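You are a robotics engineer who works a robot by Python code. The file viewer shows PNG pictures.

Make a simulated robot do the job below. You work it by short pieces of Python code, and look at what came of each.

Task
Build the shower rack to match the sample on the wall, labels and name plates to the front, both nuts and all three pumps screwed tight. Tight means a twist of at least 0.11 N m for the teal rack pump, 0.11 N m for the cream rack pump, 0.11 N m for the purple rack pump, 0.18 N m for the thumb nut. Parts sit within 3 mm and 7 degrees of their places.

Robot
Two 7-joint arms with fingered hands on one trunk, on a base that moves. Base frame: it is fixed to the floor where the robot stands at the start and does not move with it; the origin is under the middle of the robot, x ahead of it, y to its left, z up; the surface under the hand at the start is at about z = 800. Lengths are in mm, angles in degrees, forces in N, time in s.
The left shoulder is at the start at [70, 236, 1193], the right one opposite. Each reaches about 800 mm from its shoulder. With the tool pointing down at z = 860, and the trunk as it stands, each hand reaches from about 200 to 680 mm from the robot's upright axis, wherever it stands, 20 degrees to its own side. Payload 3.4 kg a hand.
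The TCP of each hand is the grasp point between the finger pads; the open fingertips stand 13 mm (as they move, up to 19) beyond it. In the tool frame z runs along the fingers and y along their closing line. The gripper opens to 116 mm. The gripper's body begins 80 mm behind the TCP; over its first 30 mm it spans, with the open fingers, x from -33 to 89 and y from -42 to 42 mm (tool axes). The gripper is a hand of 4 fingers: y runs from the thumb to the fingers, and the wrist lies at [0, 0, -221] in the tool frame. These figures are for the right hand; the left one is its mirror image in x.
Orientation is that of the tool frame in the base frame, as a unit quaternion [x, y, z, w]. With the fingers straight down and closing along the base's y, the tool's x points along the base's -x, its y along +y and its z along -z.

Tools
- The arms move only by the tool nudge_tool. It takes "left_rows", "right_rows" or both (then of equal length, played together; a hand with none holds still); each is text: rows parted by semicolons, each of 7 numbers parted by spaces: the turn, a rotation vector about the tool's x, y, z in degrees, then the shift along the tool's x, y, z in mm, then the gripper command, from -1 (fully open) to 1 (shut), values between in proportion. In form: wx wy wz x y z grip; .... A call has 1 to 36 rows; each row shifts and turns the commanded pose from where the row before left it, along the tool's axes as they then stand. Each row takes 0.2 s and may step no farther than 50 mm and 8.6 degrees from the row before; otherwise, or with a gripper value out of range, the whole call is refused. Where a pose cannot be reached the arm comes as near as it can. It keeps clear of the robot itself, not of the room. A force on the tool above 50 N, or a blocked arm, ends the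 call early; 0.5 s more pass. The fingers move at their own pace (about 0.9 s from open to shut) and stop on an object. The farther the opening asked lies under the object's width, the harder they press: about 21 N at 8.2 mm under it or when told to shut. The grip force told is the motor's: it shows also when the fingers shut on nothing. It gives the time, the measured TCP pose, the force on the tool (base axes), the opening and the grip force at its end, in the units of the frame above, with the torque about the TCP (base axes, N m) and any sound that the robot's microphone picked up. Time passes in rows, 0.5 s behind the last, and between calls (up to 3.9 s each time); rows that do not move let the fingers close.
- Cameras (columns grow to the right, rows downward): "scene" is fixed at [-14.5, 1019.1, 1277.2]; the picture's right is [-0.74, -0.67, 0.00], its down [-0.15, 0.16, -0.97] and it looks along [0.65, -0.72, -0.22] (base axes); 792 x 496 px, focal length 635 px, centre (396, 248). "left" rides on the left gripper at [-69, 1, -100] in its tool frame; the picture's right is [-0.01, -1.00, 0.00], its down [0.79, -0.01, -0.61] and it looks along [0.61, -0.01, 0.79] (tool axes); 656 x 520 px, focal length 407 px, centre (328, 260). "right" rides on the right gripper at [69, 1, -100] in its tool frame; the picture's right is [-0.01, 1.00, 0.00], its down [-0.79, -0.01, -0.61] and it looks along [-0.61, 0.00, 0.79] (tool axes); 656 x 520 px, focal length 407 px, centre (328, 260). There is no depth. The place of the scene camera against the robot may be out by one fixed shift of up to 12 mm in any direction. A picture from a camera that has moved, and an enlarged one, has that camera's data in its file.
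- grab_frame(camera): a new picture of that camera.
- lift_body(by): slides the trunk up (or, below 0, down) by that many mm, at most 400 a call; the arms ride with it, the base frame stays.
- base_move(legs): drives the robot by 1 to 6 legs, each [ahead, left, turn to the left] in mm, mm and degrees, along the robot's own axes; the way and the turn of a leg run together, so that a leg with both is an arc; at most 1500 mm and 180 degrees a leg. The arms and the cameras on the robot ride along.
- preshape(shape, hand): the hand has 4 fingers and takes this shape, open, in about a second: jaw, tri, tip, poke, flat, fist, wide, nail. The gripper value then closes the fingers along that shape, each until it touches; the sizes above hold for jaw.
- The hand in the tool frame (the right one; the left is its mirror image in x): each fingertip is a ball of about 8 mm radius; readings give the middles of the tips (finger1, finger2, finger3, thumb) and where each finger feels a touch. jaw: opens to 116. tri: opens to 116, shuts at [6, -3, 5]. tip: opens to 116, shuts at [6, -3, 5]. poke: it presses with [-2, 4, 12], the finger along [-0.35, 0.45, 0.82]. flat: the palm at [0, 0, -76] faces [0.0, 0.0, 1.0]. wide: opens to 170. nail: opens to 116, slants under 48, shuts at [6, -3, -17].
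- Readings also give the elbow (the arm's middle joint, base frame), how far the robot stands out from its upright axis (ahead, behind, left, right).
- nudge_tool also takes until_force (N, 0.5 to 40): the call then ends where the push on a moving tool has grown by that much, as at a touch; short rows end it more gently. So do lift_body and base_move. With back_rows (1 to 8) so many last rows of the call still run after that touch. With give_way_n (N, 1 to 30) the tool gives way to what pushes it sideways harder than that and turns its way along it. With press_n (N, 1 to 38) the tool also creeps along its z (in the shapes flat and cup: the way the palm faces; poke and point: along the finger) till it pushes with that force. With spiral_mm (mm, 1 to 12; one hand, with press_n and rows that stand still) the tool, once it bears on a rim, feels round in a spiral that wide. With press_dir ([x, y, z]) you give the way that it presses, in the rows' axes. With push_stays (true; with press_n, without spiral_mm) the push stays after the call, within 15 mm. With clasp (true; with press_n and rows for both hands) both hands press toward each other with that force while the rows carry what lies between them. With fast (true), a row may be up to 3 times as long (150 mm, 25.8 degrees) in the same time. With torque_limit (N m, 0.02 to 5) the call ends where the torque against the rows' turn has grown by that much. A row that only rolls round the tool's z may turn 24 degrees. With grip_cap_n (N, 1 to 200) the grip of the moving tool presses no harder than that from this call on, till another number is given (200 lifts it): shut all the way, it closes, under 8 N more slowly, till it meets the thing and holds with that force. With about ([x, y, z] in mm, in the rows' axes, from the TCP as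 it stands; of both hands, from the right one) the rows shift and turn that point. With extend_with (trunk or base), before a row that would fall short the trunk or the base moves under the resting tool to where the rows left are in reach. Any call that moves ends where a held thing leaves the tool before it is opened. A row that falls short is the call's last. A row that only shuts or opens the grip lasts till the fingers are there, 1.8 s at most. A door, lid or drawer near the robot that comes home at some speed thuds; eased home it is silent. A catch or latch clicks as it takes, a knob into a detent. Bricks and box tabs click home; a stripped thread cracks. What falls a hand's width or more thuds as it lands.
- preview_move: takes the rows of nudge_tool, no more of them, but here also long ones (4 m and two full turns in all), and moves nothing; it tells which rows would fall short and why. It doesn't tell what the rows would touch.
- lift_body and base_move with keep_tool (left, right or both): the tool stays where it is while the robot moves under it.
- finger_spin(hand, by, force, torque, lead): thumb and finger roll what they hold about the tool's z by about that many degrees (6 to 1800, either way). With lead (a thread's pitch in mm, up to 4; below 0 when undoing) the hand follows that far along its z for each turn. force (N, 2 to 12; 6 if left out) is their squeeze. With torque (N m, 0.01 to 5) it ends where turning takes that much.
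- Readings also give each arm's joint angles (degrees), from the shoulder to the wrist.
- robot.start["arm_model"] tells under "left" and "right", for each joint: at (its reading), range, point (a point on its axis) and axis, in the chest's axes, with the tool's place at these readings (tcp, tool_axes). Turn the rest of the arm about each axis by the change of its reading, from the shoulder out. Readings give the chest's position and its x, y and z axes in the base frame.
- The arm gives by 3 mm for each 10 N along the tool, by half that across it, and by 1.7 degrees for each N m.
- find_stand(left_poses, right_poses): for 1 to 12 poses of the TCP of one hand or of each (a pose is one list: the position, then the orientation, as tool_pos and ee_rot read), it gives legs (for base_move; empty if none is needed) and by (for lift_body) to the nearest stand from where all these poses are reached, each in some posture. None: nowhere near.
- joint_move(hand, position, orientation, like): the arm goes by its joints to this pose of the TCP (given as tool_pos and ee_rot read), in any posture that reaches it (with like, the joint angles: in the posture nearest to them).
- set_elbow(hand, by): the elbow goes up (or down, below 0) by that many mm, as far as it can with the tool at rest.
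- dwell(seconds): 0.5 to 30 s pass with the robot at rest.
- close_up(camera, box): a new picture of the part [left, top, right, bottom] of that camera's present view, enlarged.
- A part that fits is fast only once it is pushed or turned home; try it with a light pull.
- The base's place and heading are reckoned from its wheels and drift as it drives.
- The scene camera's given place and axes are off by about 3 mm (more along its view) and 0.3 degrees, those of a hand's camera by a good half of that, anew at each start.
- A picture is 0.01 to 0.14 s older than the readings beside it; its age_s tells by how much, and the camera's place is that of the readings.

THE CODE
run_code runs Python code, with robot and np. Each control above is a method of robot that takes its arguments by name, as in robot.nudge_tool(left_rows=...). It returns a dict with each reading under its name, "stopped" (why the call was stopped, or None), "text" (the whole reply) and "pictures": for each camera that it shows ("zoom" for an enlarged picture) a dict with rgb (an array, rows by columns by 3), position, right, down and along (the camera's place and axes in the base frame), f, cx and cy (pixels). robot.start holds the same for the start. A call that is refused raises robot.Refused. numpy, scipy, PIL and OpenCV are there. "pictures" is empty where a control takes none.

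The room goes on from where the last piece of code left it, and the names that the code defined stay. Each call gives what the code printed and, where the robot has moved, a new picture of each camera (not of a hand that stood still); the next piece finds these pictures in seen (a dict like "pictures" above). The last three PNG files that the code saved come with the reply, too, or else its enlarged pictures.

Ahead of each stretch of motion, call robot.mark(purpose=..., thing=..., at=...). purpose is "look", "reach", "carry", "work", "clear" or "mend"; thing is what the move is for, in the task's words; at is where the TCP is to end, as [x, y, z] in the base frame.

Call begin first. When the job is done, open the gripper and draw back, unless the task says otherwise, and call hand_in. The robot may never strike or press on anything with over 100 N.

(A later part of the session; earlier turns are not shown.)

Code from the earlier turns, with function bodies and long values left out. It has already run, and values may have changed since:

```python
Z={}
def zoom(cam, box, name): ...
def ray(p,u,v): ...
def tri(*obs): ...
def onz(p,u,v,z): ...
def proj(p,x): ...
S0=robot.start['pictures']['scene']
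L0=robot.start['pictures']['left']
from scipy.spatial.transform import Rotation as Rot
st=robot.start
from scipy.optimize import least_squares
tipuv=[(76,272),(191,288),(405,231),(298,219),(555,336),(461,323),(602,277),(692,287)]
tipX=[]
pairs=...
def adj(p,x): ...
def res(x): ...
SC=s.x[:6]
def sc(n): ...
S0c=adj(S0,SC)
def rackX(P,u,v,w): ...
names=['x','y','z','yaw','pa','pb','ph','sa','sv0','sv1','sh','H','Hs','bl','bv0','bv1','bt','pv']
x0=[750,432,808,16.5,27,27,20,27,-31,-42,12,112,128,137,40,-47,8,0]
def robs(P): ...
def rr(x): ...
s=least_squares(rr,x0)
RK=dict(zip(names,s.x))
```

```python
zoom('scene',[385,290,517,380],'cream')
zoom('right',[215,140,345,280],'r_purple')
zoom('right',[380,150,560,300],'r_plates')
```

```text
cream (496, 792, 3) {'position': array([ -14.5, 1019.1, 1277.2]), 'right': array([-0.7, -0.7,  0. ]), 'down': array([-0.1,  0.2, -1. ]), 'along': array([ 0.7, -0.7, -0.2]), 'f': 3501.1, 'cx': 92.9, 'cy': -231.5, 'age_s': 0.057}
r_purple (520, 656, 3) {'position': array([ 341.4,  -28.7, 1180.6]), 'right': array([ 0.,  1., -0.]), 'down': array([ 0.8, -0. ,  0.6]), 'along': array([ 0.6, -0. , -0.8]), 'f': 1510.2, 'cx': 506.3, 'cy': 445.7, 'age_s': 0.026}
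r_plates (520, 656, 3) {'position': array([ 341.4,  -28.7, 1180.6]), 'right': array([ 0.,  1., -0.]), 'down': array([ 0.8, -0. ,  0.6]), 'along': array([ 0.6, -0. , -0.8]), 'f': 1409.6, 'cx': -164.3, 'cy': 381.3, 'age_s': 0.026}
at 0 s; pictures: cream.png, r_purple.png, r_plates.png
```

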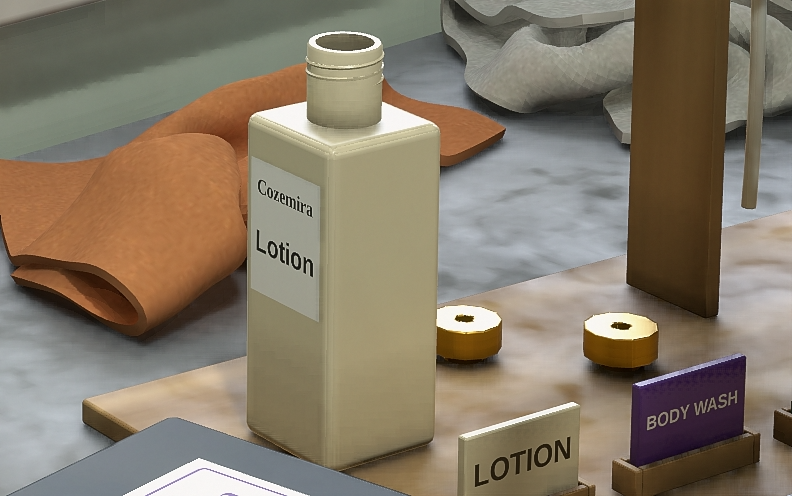

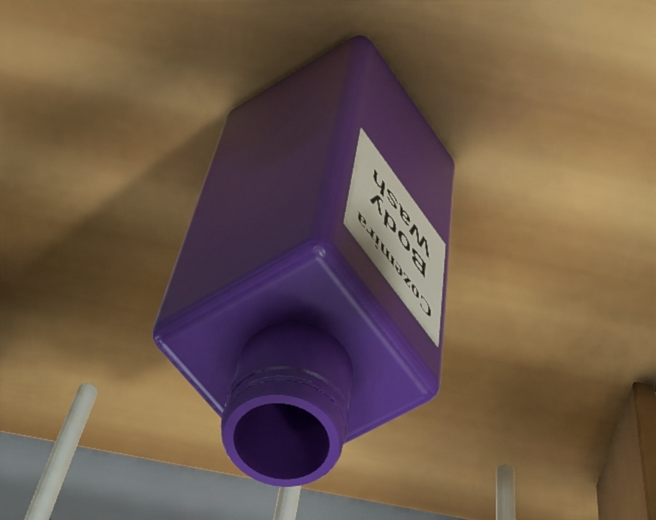

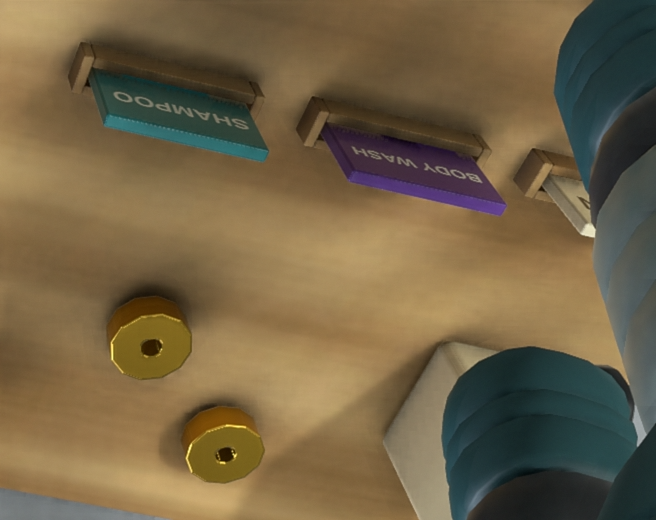

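```python
def cam(n): 
    return sc(n) if abs(Z[n]['position'][1]-1019.1)<0.01 else Z[n]
def fr(x,y,z,yaw,u,v,w): return rackX(dict(x=x,y=y,z=z,yaw=yaw),u,v,w)
# bottle: u right as seen from front, v back
def bres(x):
    a,b,hb,hn,lw,l0,l1=x[:7];r=[];e=1.0
    B={'teal':x[7:10],'purple':x[10:13],'cream':x[13:16]}
    O={'teal':[('t_bott',(0,0,hn),(514,84),1),('r_teal',(0,0,hn),(162,273),1),('r_teal',(-lw,-b,l1),(284,72),1),('r_teal',(lw,-b,l1),(104,130),1),('t_bott',(-lw,-b,l1),(562,207),.5),('t_bott',(-lw,-b,l0),(552,322),.5),
               ('r_teal',(-a+e,-b+e,hb-2),(260,112),.4),('r_teal',(a-e,-b+e,hb-2),(65,156),.4),('r_teal',(-a+e,b-e,hb-2),(316,322),.4),('r_teal',(a-e,b-e,hb-2),(144,351),.4),('t_bott',(-a+e,-b+e,1),(538,451),.4),('t_bott',(-a+e,b-e,1),(415,428),.4)],
       'purple':[('t_bott',(0,0,hn),(195,49),1),('r_purple',(0,0,hn),(282,440),1),('t_bott',(-lw,-b,l1),(145,159),1),('t_bott',(lw,-b,l1),(241,164),1),('t_bott',(-lw,-b,l0),(139,270),1),('t_bott',(lw,-b,l0),(235,276),1),
               ('r_purple',(-lw,-b,l1),(438,347),1),('r_purple',(lw,-b,l1),(344,223),1),('r_purple',(-lw,-b,l0),(445,243),1),('r_purple',(lw,-b,l0),(361,128),1),('r_purple',(a-e,b-e,hb-2),(153,338),.4),('r_purple',(-a+e,-b+e,hb-2),(439,394),.4),('r_purple',(a-e,-b+e,1),(361,35),.4)],
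       'cream':[('cream',(0,0,hn),(345,42),1),('cream',(-lw,-b,l1),(252,157),1),('cream',(lw,-b,l1),(320,186),1),('cream',(-lw,-b,l0),(251,288),1),('cream',(lw,-b,l0),(319,322),1),('cream',(a-e,b-e,hb-2),(439,127),.4),('cream',(a-e,b-e,1),(433,441),.4),('cream',(-a+e,-b+e,1),(247,427),.4),('r_plates',(a-e,-b+e,0),None,0)]}
    for k in O:
        for n,l,uv,w in O[k]:
            if uv: r+=list(w*(proj(cam(n),fr(B[k][0],B[k][1],x[16],B[k][2],*l))-uv))
    return r
s=least_squares(bres,[22,23,108,132,18,50,95,409,-108,15,522,-75,-60,630,190,-85,810]);print(np.round(s.x,1));print(np.round(s.fun,1));BF=s.x
# plates
for n,pts in [('teal',[(105,124),(268,157)]),('purple',[(349,178),(505,210)])]:
    q=[onz(Z['r_plates'],u,v,843.5) for u,v in pts];print(n,q,(q[0]+q[1])/2,np.linalg.norm(q[0]-q[1]))
print(tri((sc('t_plates'),733,125),(Z['r_plates'],105,124)),tri((sc('t_plates'),622,156),(Z['r_plates'],268,157)))
print(tri((sc('t_plates'),563,175),(Z['r_plates'],349,178)),tri((sc('t_plates'),446,207),(Z['r_plates'],505,210)))
print(tri((sc('t_plates'),383,229),(Z['r_plates'],585,233)),onz(sc('t_plates'),258,263,843.5),onz(sc('t_plates'),383,229,843.5))
print('bar corners',[onz(Z['r_bar'],u,v,827) for u,v in [(115,35),(88,141),(612,274)]],[onz(sc('t_plates'),u,v,827) for u,v in [(346,416),(459,479)]])
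print('pump head',[tri((sc('t_pump'),a,b),(Z['r_pumps'],c,d)) for a,b,c,d in [(198,90,472,434),(329,67,281,405),(452,44,78,375)]])
print('stand top',[onz(sc('t_pump'),u,v,960) for u,v in [(63,159),(158,185),(474,81),(577,99)]],tri((sc('t_pump'),158,183),(Z['r_pumps'],602,362)))
```

```text
[  22.3   23.2  112.1  134.9   18.8   50.2   94.7  406.6 -104.8    9.   521.1  -74.9  -60.   635.6  180.2 -105.6  808.9]
[  4.6   0.4  13.   -6.3 -17.7  19.2   0.2  -6.9   0.7   2.5   0.8   2.5   1.9  -2.3   3.   -4.8   3.5  -1.8   2.7  -1.3   0.2   1.    0.6   0.3   1.5  -3.1
  -0.1   3.6  -1.9   0.8   3.5   1.7  -1.9  -0.6   2.7  -0.1   1.8   2.2  -0.9  -4.7   1.4   4.4  -1.1  -3.9  -1.8   2.3   0.2   2.3   2.1  -0.4   0.6  -2.2
  -0.7  -0.6  -0.1   3.8  -0.3  -1.2  -0.4   1.5   0.7  -2.9   0.9  -0.6   0.5  -0.9]
teal [array([513.9,  40.3, 843.5]), array([524. ,  85.1, 843.5])] [518.9  62.7 843.5] 45.8854642849963
purple [array([530.6, 108.1, 843.5]), array([541. , 153.1, 843.5])] [535.8 130.6 843.5] 46.19800527838453
(array([512.8,  40. , 844. ]), [0.7, 0.7]) (array([523.8,  84.9, 844.1]), [0.1, 0.1])
(array([530.2, 107.9, 843.7]), [0.3, 0.3]) (array([540.8, 152.8, 844.4]), [0.2, 0.2])
(array([547.2, 176.5, 844.2]), [0.8, 0.8]) [559.3 218.8 843.5] [546.8 176.  843.5]
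bar corners [array([396.5,  -1.3, 827. ]), array([438.8, -11.5, 827. ]), array([505.5, 252.8, 827. ])] [array([505.2, 252.8, 827. ]), array([462.9, 263.2, 827. ])]
pump head [(array([613.7, -32.2, 984.1]), [0.8, 0.8]), (array([598.7, -90.3, 984. ]), [0.7, 0.7]), (array([ 584.3, -148.9,  984. ]), [0.9, 0.9])]
stand top [array([650. ,  -8.3, 960. ]), array([608.4,  -0.3, 960. ]), array([ 601.3, -198.5,  960. ]), array([ 561. , -197.2,  960. ])] (array([602.5,   9.6, 963.8]), [0.2, 0.2])
at 0 s; pictures: none, as the robot has not moved
```

```python
def bres(x):
    a,b,hb,hn,lw,l0,l1=x[:7];r=[];e=1.0
    B={'teal':x[7:10],'purple':x[10:13],'cream':x[13:16]}
    O={'teal':[('t_bott',(0,0,hn),(514,84),1),('r_teal',(0,0,hn),(162,273),1),('r_teal',(-lw,-b,l0),(284,72),1),('r_teal',(-lw,-b,l1),(247,103),1),('r_teal',(lw,-b,l1),(104,130),1),('t_bott',(-lw,-b,l1),(562,207),.5),('t_bott',(-lw,-b,l0),(552,322),.5),
               ('r_teal',(-a+e,-b+e,hb-2),(260,112),.4),('r_teal',(a-e,-b+e,hb-2),(65,156),.4),('r_teal',(-a+e,b-e,hb-2),(316,322),.4),('r_teal',(a-e,b-e,hb-2),(144,351),.4),('t_bott',(-a+e,-b+e,1),(538,451),.4),('t_bott',(-a+e,b-e,1),(415,428),.4)],
       'purple':[('t_bott',(0,0,hn),(195,49),1),('r_purple',(0,0,hn),(282,440),1),('t_bott',(-lw,-b,l1),(145,159),1),('t_bott',(lw,-b,l1),(241,164),1),('t_bott',(-lw,-b,l0),(139,270),1),('t_bott',(lw,-b,l0),(235,276),1),
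               ('r_purple',(-lw,-b,l1),(438,347),1),('r_purple',(lw,-b,l1),(344,223),1),('r_purple',(-lw,-b,l0),(445,243),1),('r_purple',(lw,-b,l0),(361,128),1),('r_purple',(a-e,b-e,hb-2),(153,338),.4),('r_purple',(-a+e,-b+e,hb-2),(439,394),.4),('r_purple',(a-e,-b+e,1),(361,35),.4)],
       'cream':[('cream',(0,0,hn),(345,42),1),('cream',(-lw,-b,l1),(252,157),1),('cream',(lw,-b,l1),(320,186),1),('cream',(-lw,-b,l0),(251,288),1),('cream',(lw,-b,l0),(319,322),1),('cream',(a-e,b-e,hb-2),(439,127),.4),('cream',(a-e,b-e,1),(433,441),.4),('cream',(-a+e,-b+e,1),(247,427),.4)]}
    for k in O:
        for n,l,uv,w in O[k]:
            if uv: r+=list(w*(proj(cam(n),fr(B[k][0],B[k][1],x[16],B[k][2],*l))-uv))
    return r
s=least_squares(bres,[22,23,108,132,18,50,95,409,-108,15,522,-75,-60,630,190,-85,810]);print(np.round(s.x,1));print(np.round(s.fun,1));BF=s.x
AM=robot.start['arm_model']
def fk(h,q,full=False):
    m=AM[h];Rm=np.eye(3);t=np.zeros(3);pts=[]
    for i in range(7):
        ax=np.array(m['axis'][i]);ax=ax/np.linalg.norm(ax);p=np.array(m['point'][i]);pts.append(Rm@p+t)
        Ri=Rot.from_rotvec(ax*np.radians(q[i]-m['at'][i])).as_matrix()
        t=Rm@(p-Ri@p)+t;Rm=Rm@Ri
    T=np.array(m['tool_axes']).T
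    if full: return Rm@np.array(m['tcp'])+t,Rm@T,pts
    return Rm@np.array(m['tcp'])+t,Rm@T
for h in ['left','right']:
    P=np.array(AM[h]['point']);print(h,np.linalg.norm(P[3]-P[1]),np.linalg.norm(P[5]-P[3]),np.linalg.norm(P[5]-AM[h]['tcp']))
def Rdown(yaw):
    # tool z down, tool y at (90+yaw) degrees in base
    return Rot.from_euler('z',yaw,degrees=True)*Rot.from_quat([0,1,0,0])
def pose(p,yaw): return list(map(float,p))+Rdown(yaw).as_quat().tolist()
for h,sg in [('left',1),('right',1)]:
  for ya in [90,-90]:
    ps=[pose([716,547,945],16+ya),pose([784,316,945],16+ya),pose([750,432,1100],16+ya),pose([584,-149,1100],-14+ya),pose([584,-149,965],-14+ya),pose([409,-108,905],12+ya),pose([519,63,838],-14+ya),pose([713,421,838],16+ya),pose([451,126,828],-14+ya),pose([648,97,820],ya)]
    r=robot.find_stand(**{h+'_poses':ps});print(h,ya,r['text'])
```

```text
[  22.6   23.1  110.1  134.6   17.5   50.8   95.8  408.4 -107.7    9.   521.4  -74.9  -59.3  636.9  179.3 -103.2  808.1]
[ 2.6  0.9  2.4  1.2  2.1  0.   1.8 -0.5 -5.2  1.7  0.1  0.3  0.1  0.6 -1.3  0.8 -0.1 -1.9  0.1 -0.5 -0.6 -0.1 -0.8  0.5 -0.  -0.2  0.5 -0.2  1.1  1.2  1.6
  0.6 -0.1  0.7  1.6  0.2 -1.  -0.1 -1.3 -1.8  0.9  1.5 -1.4 -0.1  0.6  1.2 -0.8 -0.1  0.8 -0.6  1.3 -0.9 -1.   0.1  0.4 -0.2 -0.   0.9  0.8  0.4 -0.3 -0.5
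  0.3 -0.4  0.5 -0.9 -0.4 -0.1]
left 274.95092289352294 304.8655769351469 221.40234867769584
right 275.06175670201776 304.84115535799947 221.40191959420764
left 90 legs: [[75.0, 300.0, 0.0], [0.0, 0.0, -90.0]]
by: 100.0
left -90 legs: [[75.0, 300.0, 0.0], [0.0, 0.0, -90.0]]
by: 100.0
right 90 legs: [[75.0, 300.0, 0.0], [0.0, 0.0, 60.0]]
by: 100.0
right -90 legs: [[75.0, 300.0, 0.0], [0.0, 0.0, 60.0]]
by: 100.0
at 0 s; pictures: scene
```

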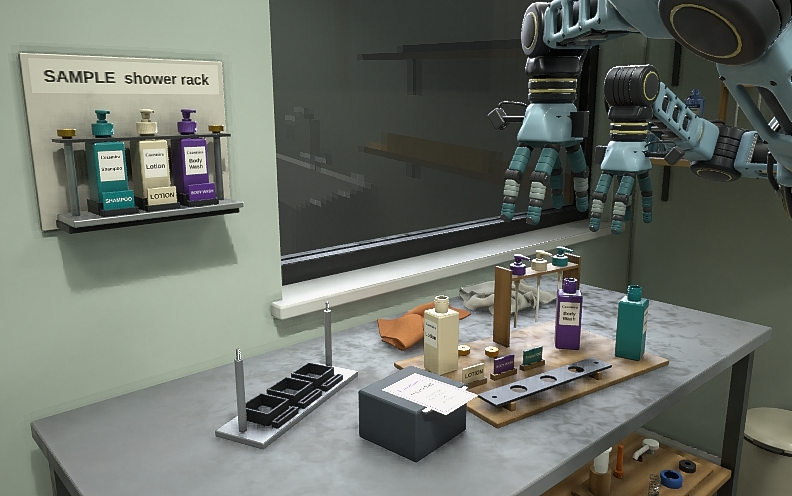

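```python
def fastfk(h):
    m=AM[h];AX=[np.array(a)/np.linalg.norm(a) for a in m['axis']];PT=[np.array(p) for p in m['point']]
    K=[np.array([[0,-a[2],a[1]],[a[2],0,-a[0]],[-a[1],a[0],0]]) for a in AX];K2=[k@k for k in K]
    T=np.array(m['tool_axes']).T;u,_,vt=np.linalg.svd(T);T=u@vt;at=np.array(m['at']);tcp=np.array(m['tcp'])
    def f(q):
        Rm=np.eye(3);t=np.zeros(3);ps=[];axs=[]
        for i in range(7):
            ps.append(Rm@PT[i]+t);axs.append(Rm@AX[i]);a=np.radians(q[i]-at[i])
            Ri=np.eye(3)+np.sin(a)*K[i]+(1-np.cos(a))*K2[i]
            t=Rm@(PT[i]-Ri@PT[i])+t;Rm=Rm@Ri
        return Rm@tcp+t,Rm@T,np.array(ps),np.array(axs)
    return f
FK={h:fastfk(h) for h in ['left','right']}
def ik(h,p,Rt,q0,it=40):
    rg=np.array(AM[h]['range']);mid=rg.mean(1);hw=(rg[:,1]-rg[:,0])/2;q=np.array(q0,float)
    for k in range(it):
        x,Rm,ps,axs=FK[h](q)
        e=np.r_[(p-x)/300,Rot.from_matrix(Rt@Rm.T).as_rotvec()]
        J=np.vstack([np.cross(axs,x-ps).T/300,axs.T])
        Jp=J.T@np.linalg.inv(J@J.T+1e-4*np.eye(6))
        z=(q-mid)/hw;g=-z**5*0.15*(k<it-5);g[6]=0
        dq=Jp@e+(np.eye(7)-Jp@J)@g
        n=np.abs(dq).max()
        if n>0.3:dq*=0.3/n
        q=q+np.degrees(dq);q[:6]=np.clip(q[:6],rg[:6,0],rg[:6,1])
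    x,Rm,ps,axs=FK[h](q)
    return q,np.linalg.norm(p-x),np.minimum(q-rg[:,0],rg[:,1]-q)[:6].min(),ps[3]
def test(h,bx,by,th,dz,T,verbose=True):
    Rb=Rot.from_euler('z',th,degrees=True).as_matrix();c=np.array([bx,by,1192.7+dz])+Rb@np.array([6,-1.6,0])
    q=AM[h]['at'];out=[]
    for n,p,ya in T:
        q,e,mg,el=ik(h,Rb.T@(np.array(p)-c),Rb.T@Rdown(ya).as_matrix(),q)
        out.append((e,mg,q[3]))
        if verbose: print(f'{n:10s}',np.round(q).astype(int),round(e,1),round(mg),np.round(Rb@el+c))
    return np.array(out)
T=[('plT',[519,63,838],76),('slotT',[693,486,838],106),('plP',[536,131,838],76),('slotP',[732,355,838],106),('botT',[408,-108,908],99),('botT_up',[408,-108,1090],99),('pockT',[731,497,908],106),('botP',[521,-75,912],31),('pockP',[769,366,908],106),('botC',[637,179,908],-13),('bar',[451,126,826],76),('barR',[750,432,925],106),('nutB',[648,97,818],90),('postL',[716,547,935],106),('postR',[784,316,935],106),('pumpT',[584,-149,962],76),('pumpTup',[584,-149,1110],76),('pumpTin',[731,497,1090],106),('pumpPin',[769,366,1090],106)]
for st_ in [(110,60,-30,0),(110,40,-40,-20),(130,30,-25,0)]:
    print(st_);test('left',*st_,T)
```

```text
(110, 60, -30, 0)
plT        [-60 139  28 127 -95  44  91] 0.0 6 [ 547.  274. 1278.]
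slotT      [  3 102 -47  73 -61  54  14] 0.0 45 [ 442.  452. 1228.]
plP        [-50 126  14 130 -99  45  80] 0.0 14 [ 524.  342. 1279.]
slotP      [-44 108   3  80 -65  53  35] 0.0 22 [ 489.  411. 1234.]
botT       [-66 147  64 119 -84  63 135] 106.2 0 [ 550.  222. 1281.]
botT_up    [-53 147  78 113 -57  80 124] 55.5 0 [ 525.  235. 1336.]
pockT      [-29  79  31  63 -99  87  14] 0.0 28 [ 429.  459. 1150.]
botP       [-66 147  56 109 -78  62  44] 37.6 0 [ 552.  224. 1278.]
pockP      [-40 111   7  71 -61  64  29] 0.0 26 [ 492.  403. 1251.]
botC       [-31 115   8 116 -80  59 -42] 0.0 28 [ 487.  397. 1281.]
bar        [ -58  130   17  143 -119   46  107] 0.0 1 [ 538.  318. 1268.]
barR       [-16 104 -12  70 -67  70  22] 0.0 43 [ 461.  436. 1242.]
nutB       [-64 137  23 101 -74  41  69] 0.0 2 [ 550.  279. 1263.]
postL      [  3 105 -39  57 -56  70   1] 0.0 42 [ 442.  449. 1246.]
postR      [-44 119  10  71 -55  65  33] 0.0 22 [ 508.  374. 1272.]
pumpT      [-66 147  63  86 -69  71  75] 108.9 0 [ 551.  222. 1281.]
pumpTup    [-62 147  74  78 -63  90  72] 93.6 0 [ 543.  225. 1302.]
pumpTin    [ -21   90   46   59 -104  112   12] 0.0 3 [ 449.  450. 1206.]
pumpPin    [-18 114  10  67 -66  91  29] 0.0 24 [ 468.  409. 1294.]
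(110, 40, -40, -20)
plT        [ -37  118    4  139 -103   50   90] 0.0 5 [ 548.  291. 1259.]
slotT      [ 25 111 -84  71 -42  50  -2] 0.0 36 [ 465.  393. 1239.]
plP        [  -7  117  -32  140 -103   45   75] 0.0 4 [ 506.  340. 1279.]
slotP      [ 10 109 -57  84 -58  50  26] 0.0 38 [ 490.  373. 1243.]
botT       [-65 147  58 130 -83  62 141] 9.4 0 [ 571.  125. 1264.]
botT_up    [-37 146  67 123 -48  77 124] 0.0 1 [ 518.  172. 1360.]
pockT      [ -42   65   66   60 -117   98    3] 0.0 17 [ 442.  404. 1098.]
botP       [-51 139  39 124 -76  57  46] 0.0 8 [ 563.  181. 1293.]
pockP      [ -36   70   49   74 -108   96   26] 0.0 19 [ 466.  392. 1105.]
botC       [ -43   63   46  124 -107  101  -50] 0.0 14 [ 435.  402. 1082.]
bar        [ -58   49   21  144 -137   92   62] 65.6 0 [ 352.  420. 1059.]
barR       [ -40   67   62   70 -113  101   15] 0.0 14 [ 450.  400. 1101.]
nutB       [   5   81  -25  113 -107   76   68] 0.0 31 [ 512.  357. 1121.]
postL      [ 28 111 -78  49 -42  70 -12] 0.0 36 [ 466.  393. 1238.]
postR      [  4 110 -33  76 -62  69  30] 0.0 37 [ 499.  361. 1254.]
pumpT      [-57 147  49  99 -64  67  77] 0.3 0 [ 562.  136. 1290.]
pumpTup    [-45 147  57  91 -53  86  72] 1.0 0 [ 538.  153. 1334.]
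pumpTin    [ -39   82   90   51 -133  115   -4] 29.5 0 [ 488.  386. 1166.]
pumpPin    [ -31   85   67   67 -110  115   24] 19.9 0 [ 500.  376. 1168.]
(130, 30, -25, 0)
plT        [-61 140  29 129 -98  45  92] 0.0 5 [ 549.  275. 1277.]
slotT      [ -1  98 -36  71 -68  58  14] 0.0 49 [ 432.  448. 1212.]
plP        [ -51  127   15  132 -101   45   80] 0.0 12 [ 521.  341. 1279.]
slotP      [-49 113   5  80 -60  50  31] 0.0 17 [ 493.  395. 1244.]
botT       [-66 147  65 123 -86  63 137] 114.5 0 [ 554.  230. 1282.]
botT_up    [-51 147  80 117 -55  78 124] 61.1 0 [ 524.  242. 1342.]
pockT      [-25  90  11  61 -83  78  12] 0.0 37 [ 436.  446. 1188.]
botP       [-66 147  58 113 -80  62  45] 46.7 0 [ 555.  231. 1278.]
pockP      [-45 115   9  71 -58  62  26] 0.0 21 [ 493.  390. 1257.]
botC       [-33 117  10 117 -79  58 -43] 0.0 27 [ 482.  389. 1287.]
bar        [ -59  130   17  144 -122   47  106] 8.7 0 [ 536.  322. 1265.]
barR       [-29 107  -1  69 -63  68  19] 0.0 37 [ 463.  421. 1248.]
nutB       [-64 139  25 104 -76  41  70] 0.0 2 [ 552.  280. 1264.]
postL      [ -8 100 -20  54 -65  74   1] 0.0 41 [ 438.  443. 1226.]
postR      [-47 122  12  72 -54  64  31] 0.0 19 [ 508.  364. 1276.]
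pumpT      [-66 147  65  91 -71  71  77] 114.1 0 [ 554.  230. 1282.]
pumpTup    [-61 147  76  83 -62  89  73] 96.8 0 [ 545.  233. 1306.]
pumpTin    [-18  97  32  57 -93 106  10] 0.0 9 [ 443.  439. 1231.]
pumpPin    [-23 118  11  67 -61  88  26] 0.0 27 [ 465.  394. 1307.]
at 0 s; pictures: none, as the robot has not moved
```

```python
# ideal arm (left; right is mirrored): shoulder at (67,236,0) in chest frame
def ana(h,p,Rt,sw):
    p=np.array(p,float);z=Rt[:,2].copy()
    if h=='right': p=p*[1,-1,1];z=z*[1,-1,1]
    S=np.array([67,236,0.]);W=p-221.4*z;d=W-S;L=np.linalg.norm(d);a,b=275,304.9
    if L>=a+b-0.5 or L<60: return None
    n=d/L;c=(a*a-b*b+L*L)/(2*L);r=np.sqrt(max(a*a-c*c,0))
    e1=np.array([0,0,-1.])+n*n[2];e1/=np.linalg.norm(e1);e2=np.cross(n,e1)
    s=np.radians(sw)[:,None];E=S+n*c+r*(np.cos(s)*e1+np.sin(s)*e2)
    U=(E-S)/a;F=(W-E)/b
    q2=np.degrees(np.arcsin(U[:,1]));q1=np.degrees(np.arctan2(U[:,0],-U[:,2]));q1=np.where(q1<-110,q1+360,q1)
    q4=np.degrees(np.arccos(np.clip((U*F).sum(1),-1,1)))
    f0=np.stack([np.cos(np.radians(q1)),0*q1,np.sin(np.radians(q1))],1);g0=np.cross(U,f0)
    q3=np.degrees(np.arctan2((F*g0).sum(1),(F*f0).sum(1)))
    q6=np.degrees(np.arccos(F@z))
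    m=np.min([q1+66,170-q1,q2+23,85-q2+5,147-abs(q3),144-q4,(q4-2)*0.7,115-q6],0)
    return m,np.stack([q1,q2,q3,q4,q6],1),E*([1,-1,1] if h=='right' else 1)
SW=np.arange(0,181,5.)
def score(h,bx,by,th,dz,T,verbose=False):
    Rb=Rot.from_euler('z',th,degrees=True).as_matrix();c=np.array([bx,by,1192.7+dz])+Rb@np.array([6,-1.6,0]);out=[]
    Rt=Rdown(0).as_matrix()
    for n,p,ya in T:
        r=ana(h,Rb.T@(np.array(p)-c),Rt,SW)
        if r is None: out.append(-50);continue
        i=r[0].argmax();out.append(r[0][i])
        if verbose: print(f'{n:9s}',round(r[0][i]),SW[i],SW[r[0]>3][[0,-1]] if (r[0]>3).any() else None,np.round(r[1][i]),np.round(Rb@r[2][i]+c))
    return min(out)
for h,ths,ys in [('left',range(-70,1,10),range(-40,241,20)),('right',range(0,71,10),range(240,521,20))]:
    best=[]
    for th in ths:
        b=[]
        for by in ys:
            for gap in [200,230,260]:
                for dz in [0,50,100,150]:
                    b.append((round(score(h,304+0.1*by-gap,by,th,dz,T),1),304+0.1*by-gap,by,th,dz,gap))
        for g in [200,230,260]: print(h,max(x for x in b if x[-1]==g),end=' | ')
        print()
```

```text
left (np.float64(8.2), 118.0, 140, -70, 150, 200) | left (np.float64(9.2), 90.0, 160, -70, 150, 230) | left (np.float64(10.4), 62.0, 180, -70, 150, 260) | 
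left (np.float64(10.0), 114.0, 100, -60, 150, 200) | left (np.float64(12.2), 86.0, 120, -60, 150, 230) | left (np.float64(12.7), 62.0, 180, -60, 150, 260) | 
left (np.float64(13.1), 112.0, 80, -50, 150, 200) | left (np.float64(14.8), 86.0, 120, -50, 150, 230) | left (np.float64(16.6), 58.0, 140, -50, 150, 260) | 
left (np.float64(16.3), 122.0, 180, -40, 150, 200) | left (np.float64(16.5), 92.0, 180, -40, 150, 230) | left (np.float64(16.0), 62.0, 180, -40, 50, 260) | 
left (np.float64(16.1), 114.0, 100, -30, 150, 200) | left (np.float64(16.5), 84.0, 100, -30, 150, 230) | left (np.float64(17.5), 54.0, 100, -30, 50, 260) | 
left (np.float64(18.8), 108.0, 40, -20, 50, 200) | left (np.float64(12.8), 80.0, 60, -20, 0, 230) | left (-50, 68.0, 240, -20, 150, 260) | 
left (np.float64(0.7), 108.0, 40, -10, 0, 200) | left (-50, 98.0, 240, -10, 150, 230) | left (-50, 68.0, 240, -10, 150, 260) | 
left (-50, 128.0, 240, 0, 150, 200) | left (-50, 98.0, 240, 0, 150, 230) | left (-50, 68.0, 240, 0, 150, 260) | 
right (np.float64(7.3), 156.0, 520, 0, 50, 200) | right (-50, 126.0, 520, 0, 150, 230) | right (-50, 96.0, 520, 0, 150, 260) | 
right (np.float64(9.9), 156.0, 520, 10, 150, 200) | right (np.float64(6.5), 124.0, 500, 10, 100, 230) | right (-50, 96.0, 520, 10, 150, 260) | 
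right (np.float64(7.9), 156.0, 520, 20, 150, 200) | right (np.float64(8.9), 122.0, 480, 20, 150, 230) | right (np.float64(8.6), 92.0, 480, 20, 150, 260) | 
right (np.float64(6.6), 152.0, 480, 30, 150, 200) | right (np.float64(7.2), 122.0, 480, 30, 150, 230) | right (np.float64(6.8), 92.0, 480, 30, 150, 260) | 
right (np.float64(5.7), 152.0, 480, 40, 150, 200) | right (np.float64(5.9), 122.0, 480, 40, 150, 230) | right (np.float64(5.9), 86.0, 420, 40, 150, 260) | 
right (np.float64(5.6), 150.0, 460, 50, 150, 200) | right (np.float64(5.3), 112.0, 380, 50, 150, 230) | right (np.float64(5.3), 86.0, 420, 50, 150, 260) | 
right (np.float64(4.7), 142.0, 380, 60, 150, 200) | right (np.float64(4.9), 112.0, 380, 60, 150, 230) | right (np.float64(5.2), 82.0, 380, 60, 150, 260) | 
right (np.float64(4.2), 138.0, 340, 70, 150, 200) | right (np.float64(4.7), 108.0, 340, 70, 150, 230) | right (np.float64(4.3), 74.0, 300, 70, 150, 260) |
at 0 s; pictures: none, as the robot has not moved
```

```python
for st_ in [(70,110,-32,60),(65,140,-38,70),(75,90,-28,60)]:
    print(st_);score('left',*st_,T,True)
r=robot.preview_move(left_rows='0 0 0 0 0 100 -1');print(r['text'])
```

```text
(70, 110, -32, 60)
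plT       44 95.0 [  0. 130.] [ 69.  46. 102.  97.  66.] [ 513.  341. 1184.]
slotT     33 60.0 [  0. 140.] [  6.  57. -10.  51.  81.] [ 393.  457. 1105.]
plP       35 75.0 [  0. 125.] [ 32.  55.  58. 102.  79.] [ 447.  416. 1119.]
slotP     35 65.0 [  0. 140.] [28. 55. 22. 52. 80.] [ 439.  420. 1112.]
botT      34 85.0 [ 15. 150.] [75. 11. 96. 86. 80.] [ 504.  177. 1181.]
botT_up   33 115.0 [ 70. 170.] [114.  10. 106.  90.  80.] [ 491.  181. 1364.]
pockT     26 55.0 [  0. 130.] [24. 62. -1. 43. 89.] [ 430.  448. 1136.]
botP      41 100.0 [  0. 140.] [ 85.  20. 106.  78.  72.] [ 524.  215. 1229.]
pockP     30 70.0 [  0. 135.] [48. 59. 39. 45. 85.] [ 470.  415. 1158.]
botC      28 75.0 [ 25. 120.] [40. 60. 48. 90. 87.] [ 457.  425. 1147.]
bar       30 95.0 [  0. 120.] [ 62.  57. 105. 114.  63.] [ 491.  396. 1184.]
barR      26 65.0 [  0. 130.] [35. 64. 20. 48. 88.] [ 445.  444. 1154.]
nutB      47 100.0 [  0. 135.] [68. 43. 99. 69. 63.] [ 514.  332. 1180.]
postL     23 55.0 [  0. 125.] [21. 67. -8. 40. 91.] [ 423.  464. 1152.]
postR     29 95.0 [  0. 135.] [75. 59. 86. 44. 79.] [ 497.  398. 1217.]
pumpT     27 85.0 [  0. 145.] [81.  4. 88. 45. 85.] [ 496.  142. 1211.]
pumpTup   25 115.0 [ 50. 150.] [107.   2. 111.  44.  89.] [ 483.  139. 1335.]
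pumpTin   10 65.0 [ 45. 180.] [ 64.  79.  39.  48. 105.] [ 438.  475. 1231.]
pumpPin   23 100.0 [ 50. 110.] [117.  67. 121.  50.  92.] [ 472.  434. 1301.]
(65, 140, -38, 70)
plT       42 95.0 [  0. 130.] [ 66.  48. 100.  96.  65.] [ 525.  339. 1189.]
slotT     34 60.0 [  0. 140.] [ -6.  55. -23.  55.  81.] [ 392.  468. 1107.]
plP       35 70.0 [  0. 125.] [ 21.  54.  45. 101.  80.] [ 449.  419. 1110.]
slotP     34 65.0 [  0. 140.] [17. 56. 10. 56. 79.] [ 442.  432. 1115.]
botT      36 90.0 [  0. 145.] [ 77.  13. 100.  83.  76.] [ 511.  169. 1202.]
botT_up   36 115.0 [ 65. 160.] [113.  13. 108.  89.  79.] [ 499.  177. 1369.]
pockT     26 55.0 [  0. 125.] [  7.  62. -19.  48.  89.] [ 428.  462. 1135.]
botP      41 100.0 [  0. 140.] [ 83.  24. 106.  77.  71.] [ 532.  213. 1233.]
pockP     29 65.0 [  0. 130.] [32. 61. 19. 50. 86.] [ 471.  426. 1151.]
botC      28 75.0 [ 20. 120.] [31. 62. 39. 91. 86.] [ 468.  432. 1153.]
bar       31 60.0 [  0. 120.] [  8.  49.  43. 113.  83.] [ 415.  427. 1084.]
barR      25 60.0 [  0. 125.] [16. 64. -3. 53. 90.] [ 446.  453. 1146.]
nutB      43 85.0 [  0. 135.] [52. 47. 74. 69. 69.] [ 507.  345. 1147.]
postL     24 55.0 [  0. 105.] [ -1.  66. -30.  46.  91.] [ 419.  479. 1149.]
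postR     28 70.0 [  0. 130.] [48. 61. 39. 48. 87.] [ 494.  407. 1173.]
pumpT     29 85.0 [  0. 140.] [80.  7. 87. 43. 84.] [ 500.  142. 1216.]
pumpTup   28 120.0 [ 45. 145.] [108.   5. 117.  44.  87.] [ 487.  140. 1349.]
pumpTin   15 180.0 [ 50. 180.] [ 147.   47. -132.   55.   70.] [ 472.  376. 1418.]
pumpPin   14 95.0 [ 50. 105.] [120.  76. 121.  56.  93.] [ 477.  453. 1297.]
(75, 90, -28, 60)
plT       46 90.0 [  0. 130.] [64. 44. 96. 96. 69.] [ 497.  347. 1167.]
slotT     31 50.0 [  0. 140.] [17. 53. -8. 47. 84.] [ 395.  434. 1094.]
plP       36 75.0 [  0. 125.] [ 35.  53.  61. 101.  79.] [ 437.  413. 1119.]
slotP     33 65.0 [  0. 140.] [35. 52. 29. 49. 80.] [ 437.  409. 1115.]
botT      32 85.0 [ 20. 150.] [75.  9. 97. 87. 80.] [ 501.  178. 1181.]
botT_up   32 110.0 [ 70. 175.] [111.   9. 101.  91.  83.] [ 494.  182. 1349.]
pockT     25 50.0 [  0. 135.] [36. 59.  5. 37. 89.] [ 433.  431. 1137.]
botP      41 100.0 [  0. 140.] [ 85.  18. 106.  79.  72.] [ 519.  215. 1229.]
pockP     27 100.0 [  0. 135.] [73. 59. 89. 41. 74.] [ 479.  409. 1212.]
botC      30 80.0 [ 20. 125.] [50. 60. 61. 89. 84.] [ 456.  422. 1164.]
bar       30 70.0 [  0. 120.] [ 26.  53.  63. 114.  79.] [ 416.  423. 1105.]
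barR      27 70.0 [  0. 130.] [47. 63. 36. 43. 86.] [ 446.  435. 1167.]
nutB      46 90.0 [  0. 135.] [62. 41. 87. 68. 68.] [ 496.  335. 1154.]
postL     22 55.0 [  0. 130.] [36. 65.  8. 34. 89.] [ 426.  451. 1160.]
postR     26 85.0 [  0. 135.] [71. 53. 73. 40. 82.] [ 490.  385. 1199.]
pumpT     24 85.0 [  0. 145.] [81.  1. 88. 45. 85.] [ 492.  140. 1210.]
pumpTup   23 110.0 [ 50. 150.] [106.   0. 105.  45.  91.] [ 484.  139. 1327.]
pumpTin   15 95.0 [ 40. 105.] [121.  75. 122.  44.  94.] [ 428.  468. 1290.]
pumpPin   23 105.0 [ 45. 115.] [115.  61. 124.  47.  90.] [ 469.  419. 1310.]
every row is in reach
left fingertips at the last pose, as now bent (base frame): [[407.0, 338.0, 1037.0], [369.0, 338.0, 1037.0], [369.0, 206.0, 1037.0], [407.0, 206.0, 1037.0]]
at 0 s; pictures: scene
```

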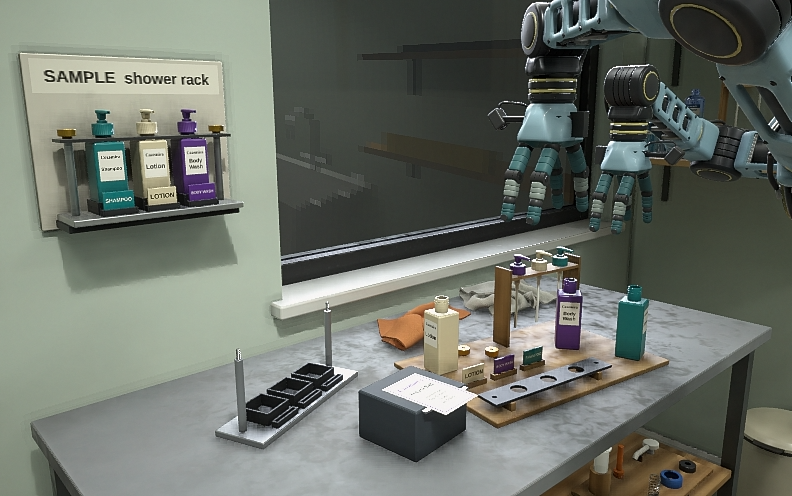

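```python
LAST=dict(robot.start)
def upd(r):
    for k,v in r.items():
        if k!='pictures': LAST[k]=v
    return r
def cur(h='left'): return np.array(LAST[h+'_tool_pos'],float),Rot.from_quat(LAST[h+'_ee_rot'])
def yawof(Rq):
    y=Rq.as_matrix()[:,1];return (np.degrees(np.arctan2(y[1],y[0]))-90+180)%360-180
def show(r=None,h='left'):
    p,Rq=cur(h);z=Rq.as_matrix()[:,2]
    print(f"t={LAST['t']} stop={LAST.get('stopped')} pos={p} yaw={yawof(Rq):.2f} tilt=({np.degrees(z[0]):.2f},{np.degrees(z[1]):.2f}) F={LAST[h+'_force']} M={LAST[h+'_moment']} w={LAST[h+'_grip_width']} gf={LAST[h+'_finger_force']}")
    print('  q',LAST[h+'_joint angles'],'tips',LAST[h+'_fingertips'],'chest',LAST['chest position'])
    if r is not None:
        skip=('t:','left_','right_','trunk','robot x','stands','chest')
        ex=[l for l in r['text'].split('\n') if not l.startswith(skip) or 'touch' in l or 'mean' in l]
        if ex: print('  >>',' | '.join(ex))
robot.mark(purpose='reach',thing='teal name plate (drive to the stand for tray and rack)',at=[548,141,1221])
r=upd(robot.lift_body(by=80));show(r)
r=upd(robot.base_move(legs=[[49,116,-30.4]]));print(r['text'])
```

```text
t=1.5 stop=None pos=[ 389.9  272.1 1221.4] yaw=0.11 tilt=(-0.11,-0.11) F=[-0.8, 1.1, 1.0] M=[0.03, -0.01, 0.01] w=116.1 gf=0.2
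  q [-12.6, 128.2, 30.8, 114.6, -50.5, 86.3, -51.9] tips [[-18.8, 65.8, 5.6], [19.6, 65.9, 4.9], [18.9, -65.9, 5.0], [-19.9, -66.2, 4.6]] chest [3.9, 0.4, 1273.1]
t: 7.6
left_tool_pos: [544.2, 146.3, 1222.1]
left_ee_rot: [0.246, 0.969, 0.0, -0.001]
left_force: [-0.3, -0.1, -0.3]
left_moment: [0.01, -0.02, -0.01]
left_grip_width: 116.1
left_finger_force: 0.0
left_shape: jaw
left_fingertips: [[-18.8, 65.8, 5.6], [19.6, 65.9, 4.9], [18.9, -65.9, 5.0], [-19.9, -66.2, 4.6]]
left_joint angles: [-12.4, 128.2, 30.9, 114.5, -50.4, 86.5, -51.9]
left_elbow: [399.6, 417.6, 1441.5]
right_tool_pos: [419.1, -128.5, 1159.9]
right_ee_rot: [0.247, 0.969, -0.001, -0.001]
right_force: [-0.3, -1.6, 0.0]
right_moment: [-0.03, -0.01, 0.0]
right_grip_width: 115.8
right_finger_force: 0.0
right_shape: jaw
right_fingertips: [[19.1, 66.1, 5.1], [-19.2, 66.7, 4.8], [-18.8, -66.4, 5.7], [19.3, -66.2, 4.8]]
right_joint angles: [84.8, 18.8, -65.1, 101.4, 89.6, -113.7, -8.6]
right_elbow: [225.4, -331.6, 1259.0]
trunk travel left (down, up): [-780.0, 160.0]
robot x, y, heading: [70.8, 90.0, -28.5]
stands out: [485.0, 263.0, 521.0, 364.0]
chest position: [76.0, 92.6, 1272.9]
chest axes: [[0.878, -0.4787, -0.0025], [0.4787, 0.878, -0.0009], [0.0026, -0.0004, 1.0]]
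stops so far: 1
stopped in leg 1: the robot was blocked (the scanner: something stands in the base's way); the commanded pose is now the measured one
at 8 s; pictures: scene, right, left
```

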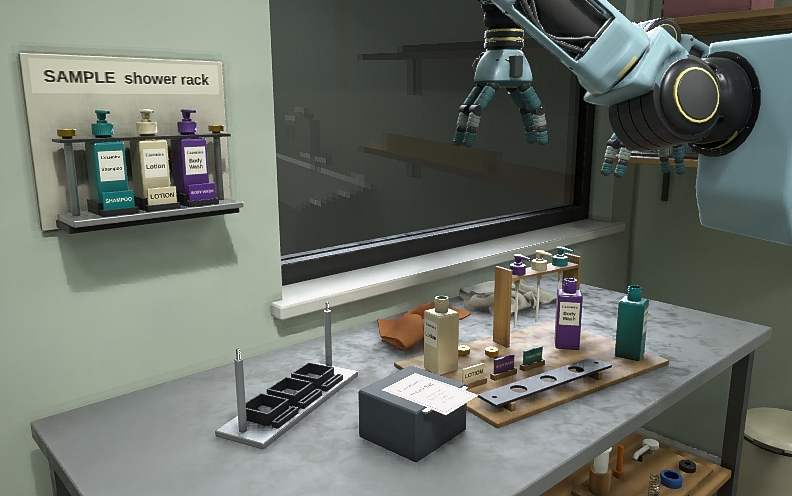

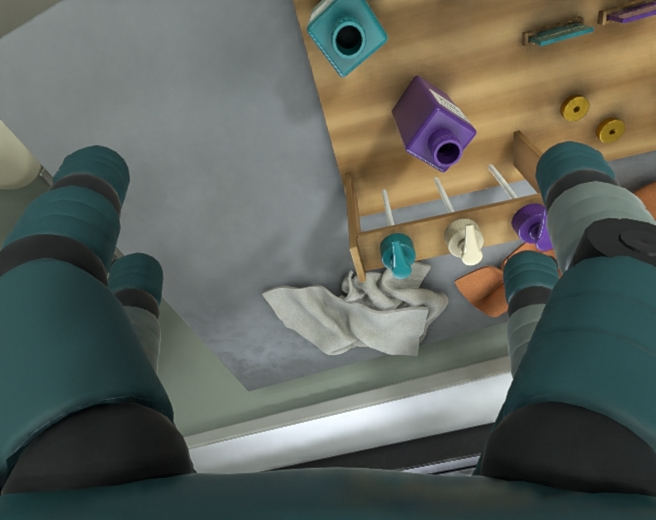

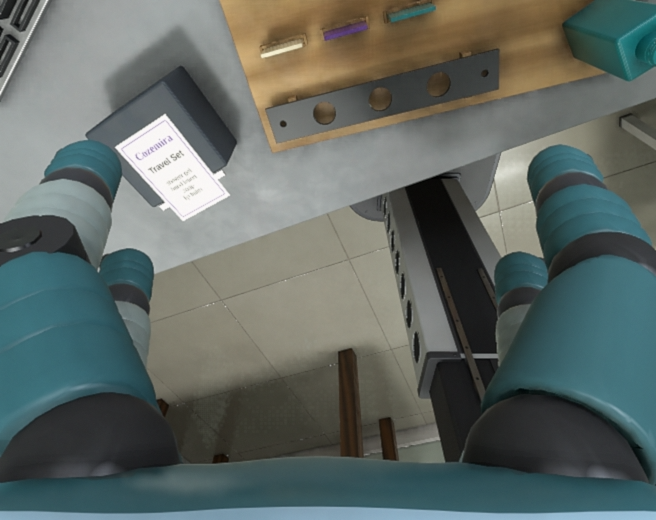

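```python
score('left',70.8,90,-28.5,80,T,True)
zoom('left',[240,0,520,160],'l1_bar')
zoom('right',[290,0,656,290],'r1_all')
zoom('scene',[440,70,572,153],'tips1')
```

```text
plT       47 90.0 [  0. 130.] [62. 43. 96. 93. 67.] [ 492.  343. 1178.]
slotT     27 0.0 [  0. 150.] [ 30.  36. -45.  41.  86.] [ 421.  349. 1079.]
plP       38 75.0 [  0. 125.] [33. 52. 61. 98. 76.] [ 432.  408. 1132.]
slotP     29 75.0 [  0. 145.] [40. 53. 42. 44. 73.] [ 444.  405. 1147.]
botT      33 80.0 [  0. 145.] [69. 10. 94. 85. 81.] [ 492.  182. 1176.]
botT_up   33 110.0 [ 65. 170.] [109.  10. 103.  92.  81.] [ 495.  180. 1361.]
pockT     21 15.0 [  0. 140.] [ 40.  48. -24.  32.  90.] [ 448.  382. 1130.]
botP      42 95.0 [  0. 140.] [ 79.  19. 102.  77.  73.] [ 514.  216. 1224.]
pockP     24 40.0 [  0. 140.] [47. 45. 12. 36. 88.] [ 464.  363. 1139.]
botC      31 80.0 [  0. 125.] [48. 59. 60. 86. 81.] [ 452.  417. 1176.]
bar       34 65.0 [  0. 125.] [ 18.  50.  55. 110.  79.] [ 395.  420. 1104.]
barR      26 50.0 [  0. 135.] [41. 54. 13. 39. 89.] [ 446.  408. 1152.]
nutB      43 90.0 [  0. 135.] [59. 39. 86. 64. 66.] [ 491.  327. 1164.]
postL     19 5.0 [  0. 140.] [ 43.  51. -34.  29.  92.] [ 453.  394. 1147.]
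postR     23 50.0 [  0. 140.] [56. 44. 29. 35. 89.] [ 481.  353. 1162.]
pumpT     24 85.0 [  0. 145.] [79.  1. 89. 44. 83.] [ 487.  138. 1221.]
pumpTup   25 105.0 [ 45. 150.] [102.   2. 102.  46.  90.] [ 487.  140. 1329.]
pumpTin   15 100.0 [ 30. 105.] [121.  75. 127.  43.  90.] [ 428.  465. 1309.]
pumpPin   26 105.0 [ 35. 120.] [111.  62. 121.  46.  88.] [ 468.  417. 1320.]
l1_bar (520, 656, 3) {'position': array([ 605.1,  114.4, 1320.2]), 'right': array([-0.5, -0.9,  0. ]), 'down': array([-0.7,  0.4,  0.6]), 'along': array([-0.5,  0.3, -0.8]), 'f': 952.6, 'cx': 206.2, 'cy': 609.1, 'age_s': 0.041}
r1_all (520, 656, 3) {'position': array([ 358.3,  -95.8, 1260.7]), 'right': array([ 0.5,  0.9, -0. ]), 'down': array([ 0.7, -0.4,  0.6]), 'along': array([ 0.5, -0.3, -0.8]), 'f': 728.8, 'cx': 68.1, 'cy': 466.0, 'age_s': 0.05}
tips1 (496, 792, 3) {'position': array([ -14.5, 1019.1, 1277.2]), 'right': array([-0.7, -0.7,  0. ]), 'down': array([-0.1,  0.2, -1. ]), 'along': array([ 0.7, -0.7, -0.2]), 'f': 3796.4, 'cx': -261.3, 'cy': 1063.7, 'age_s': 0.048}
at 8 s; pictures: l1_bar.png, r1_all.png, tips1.png
```

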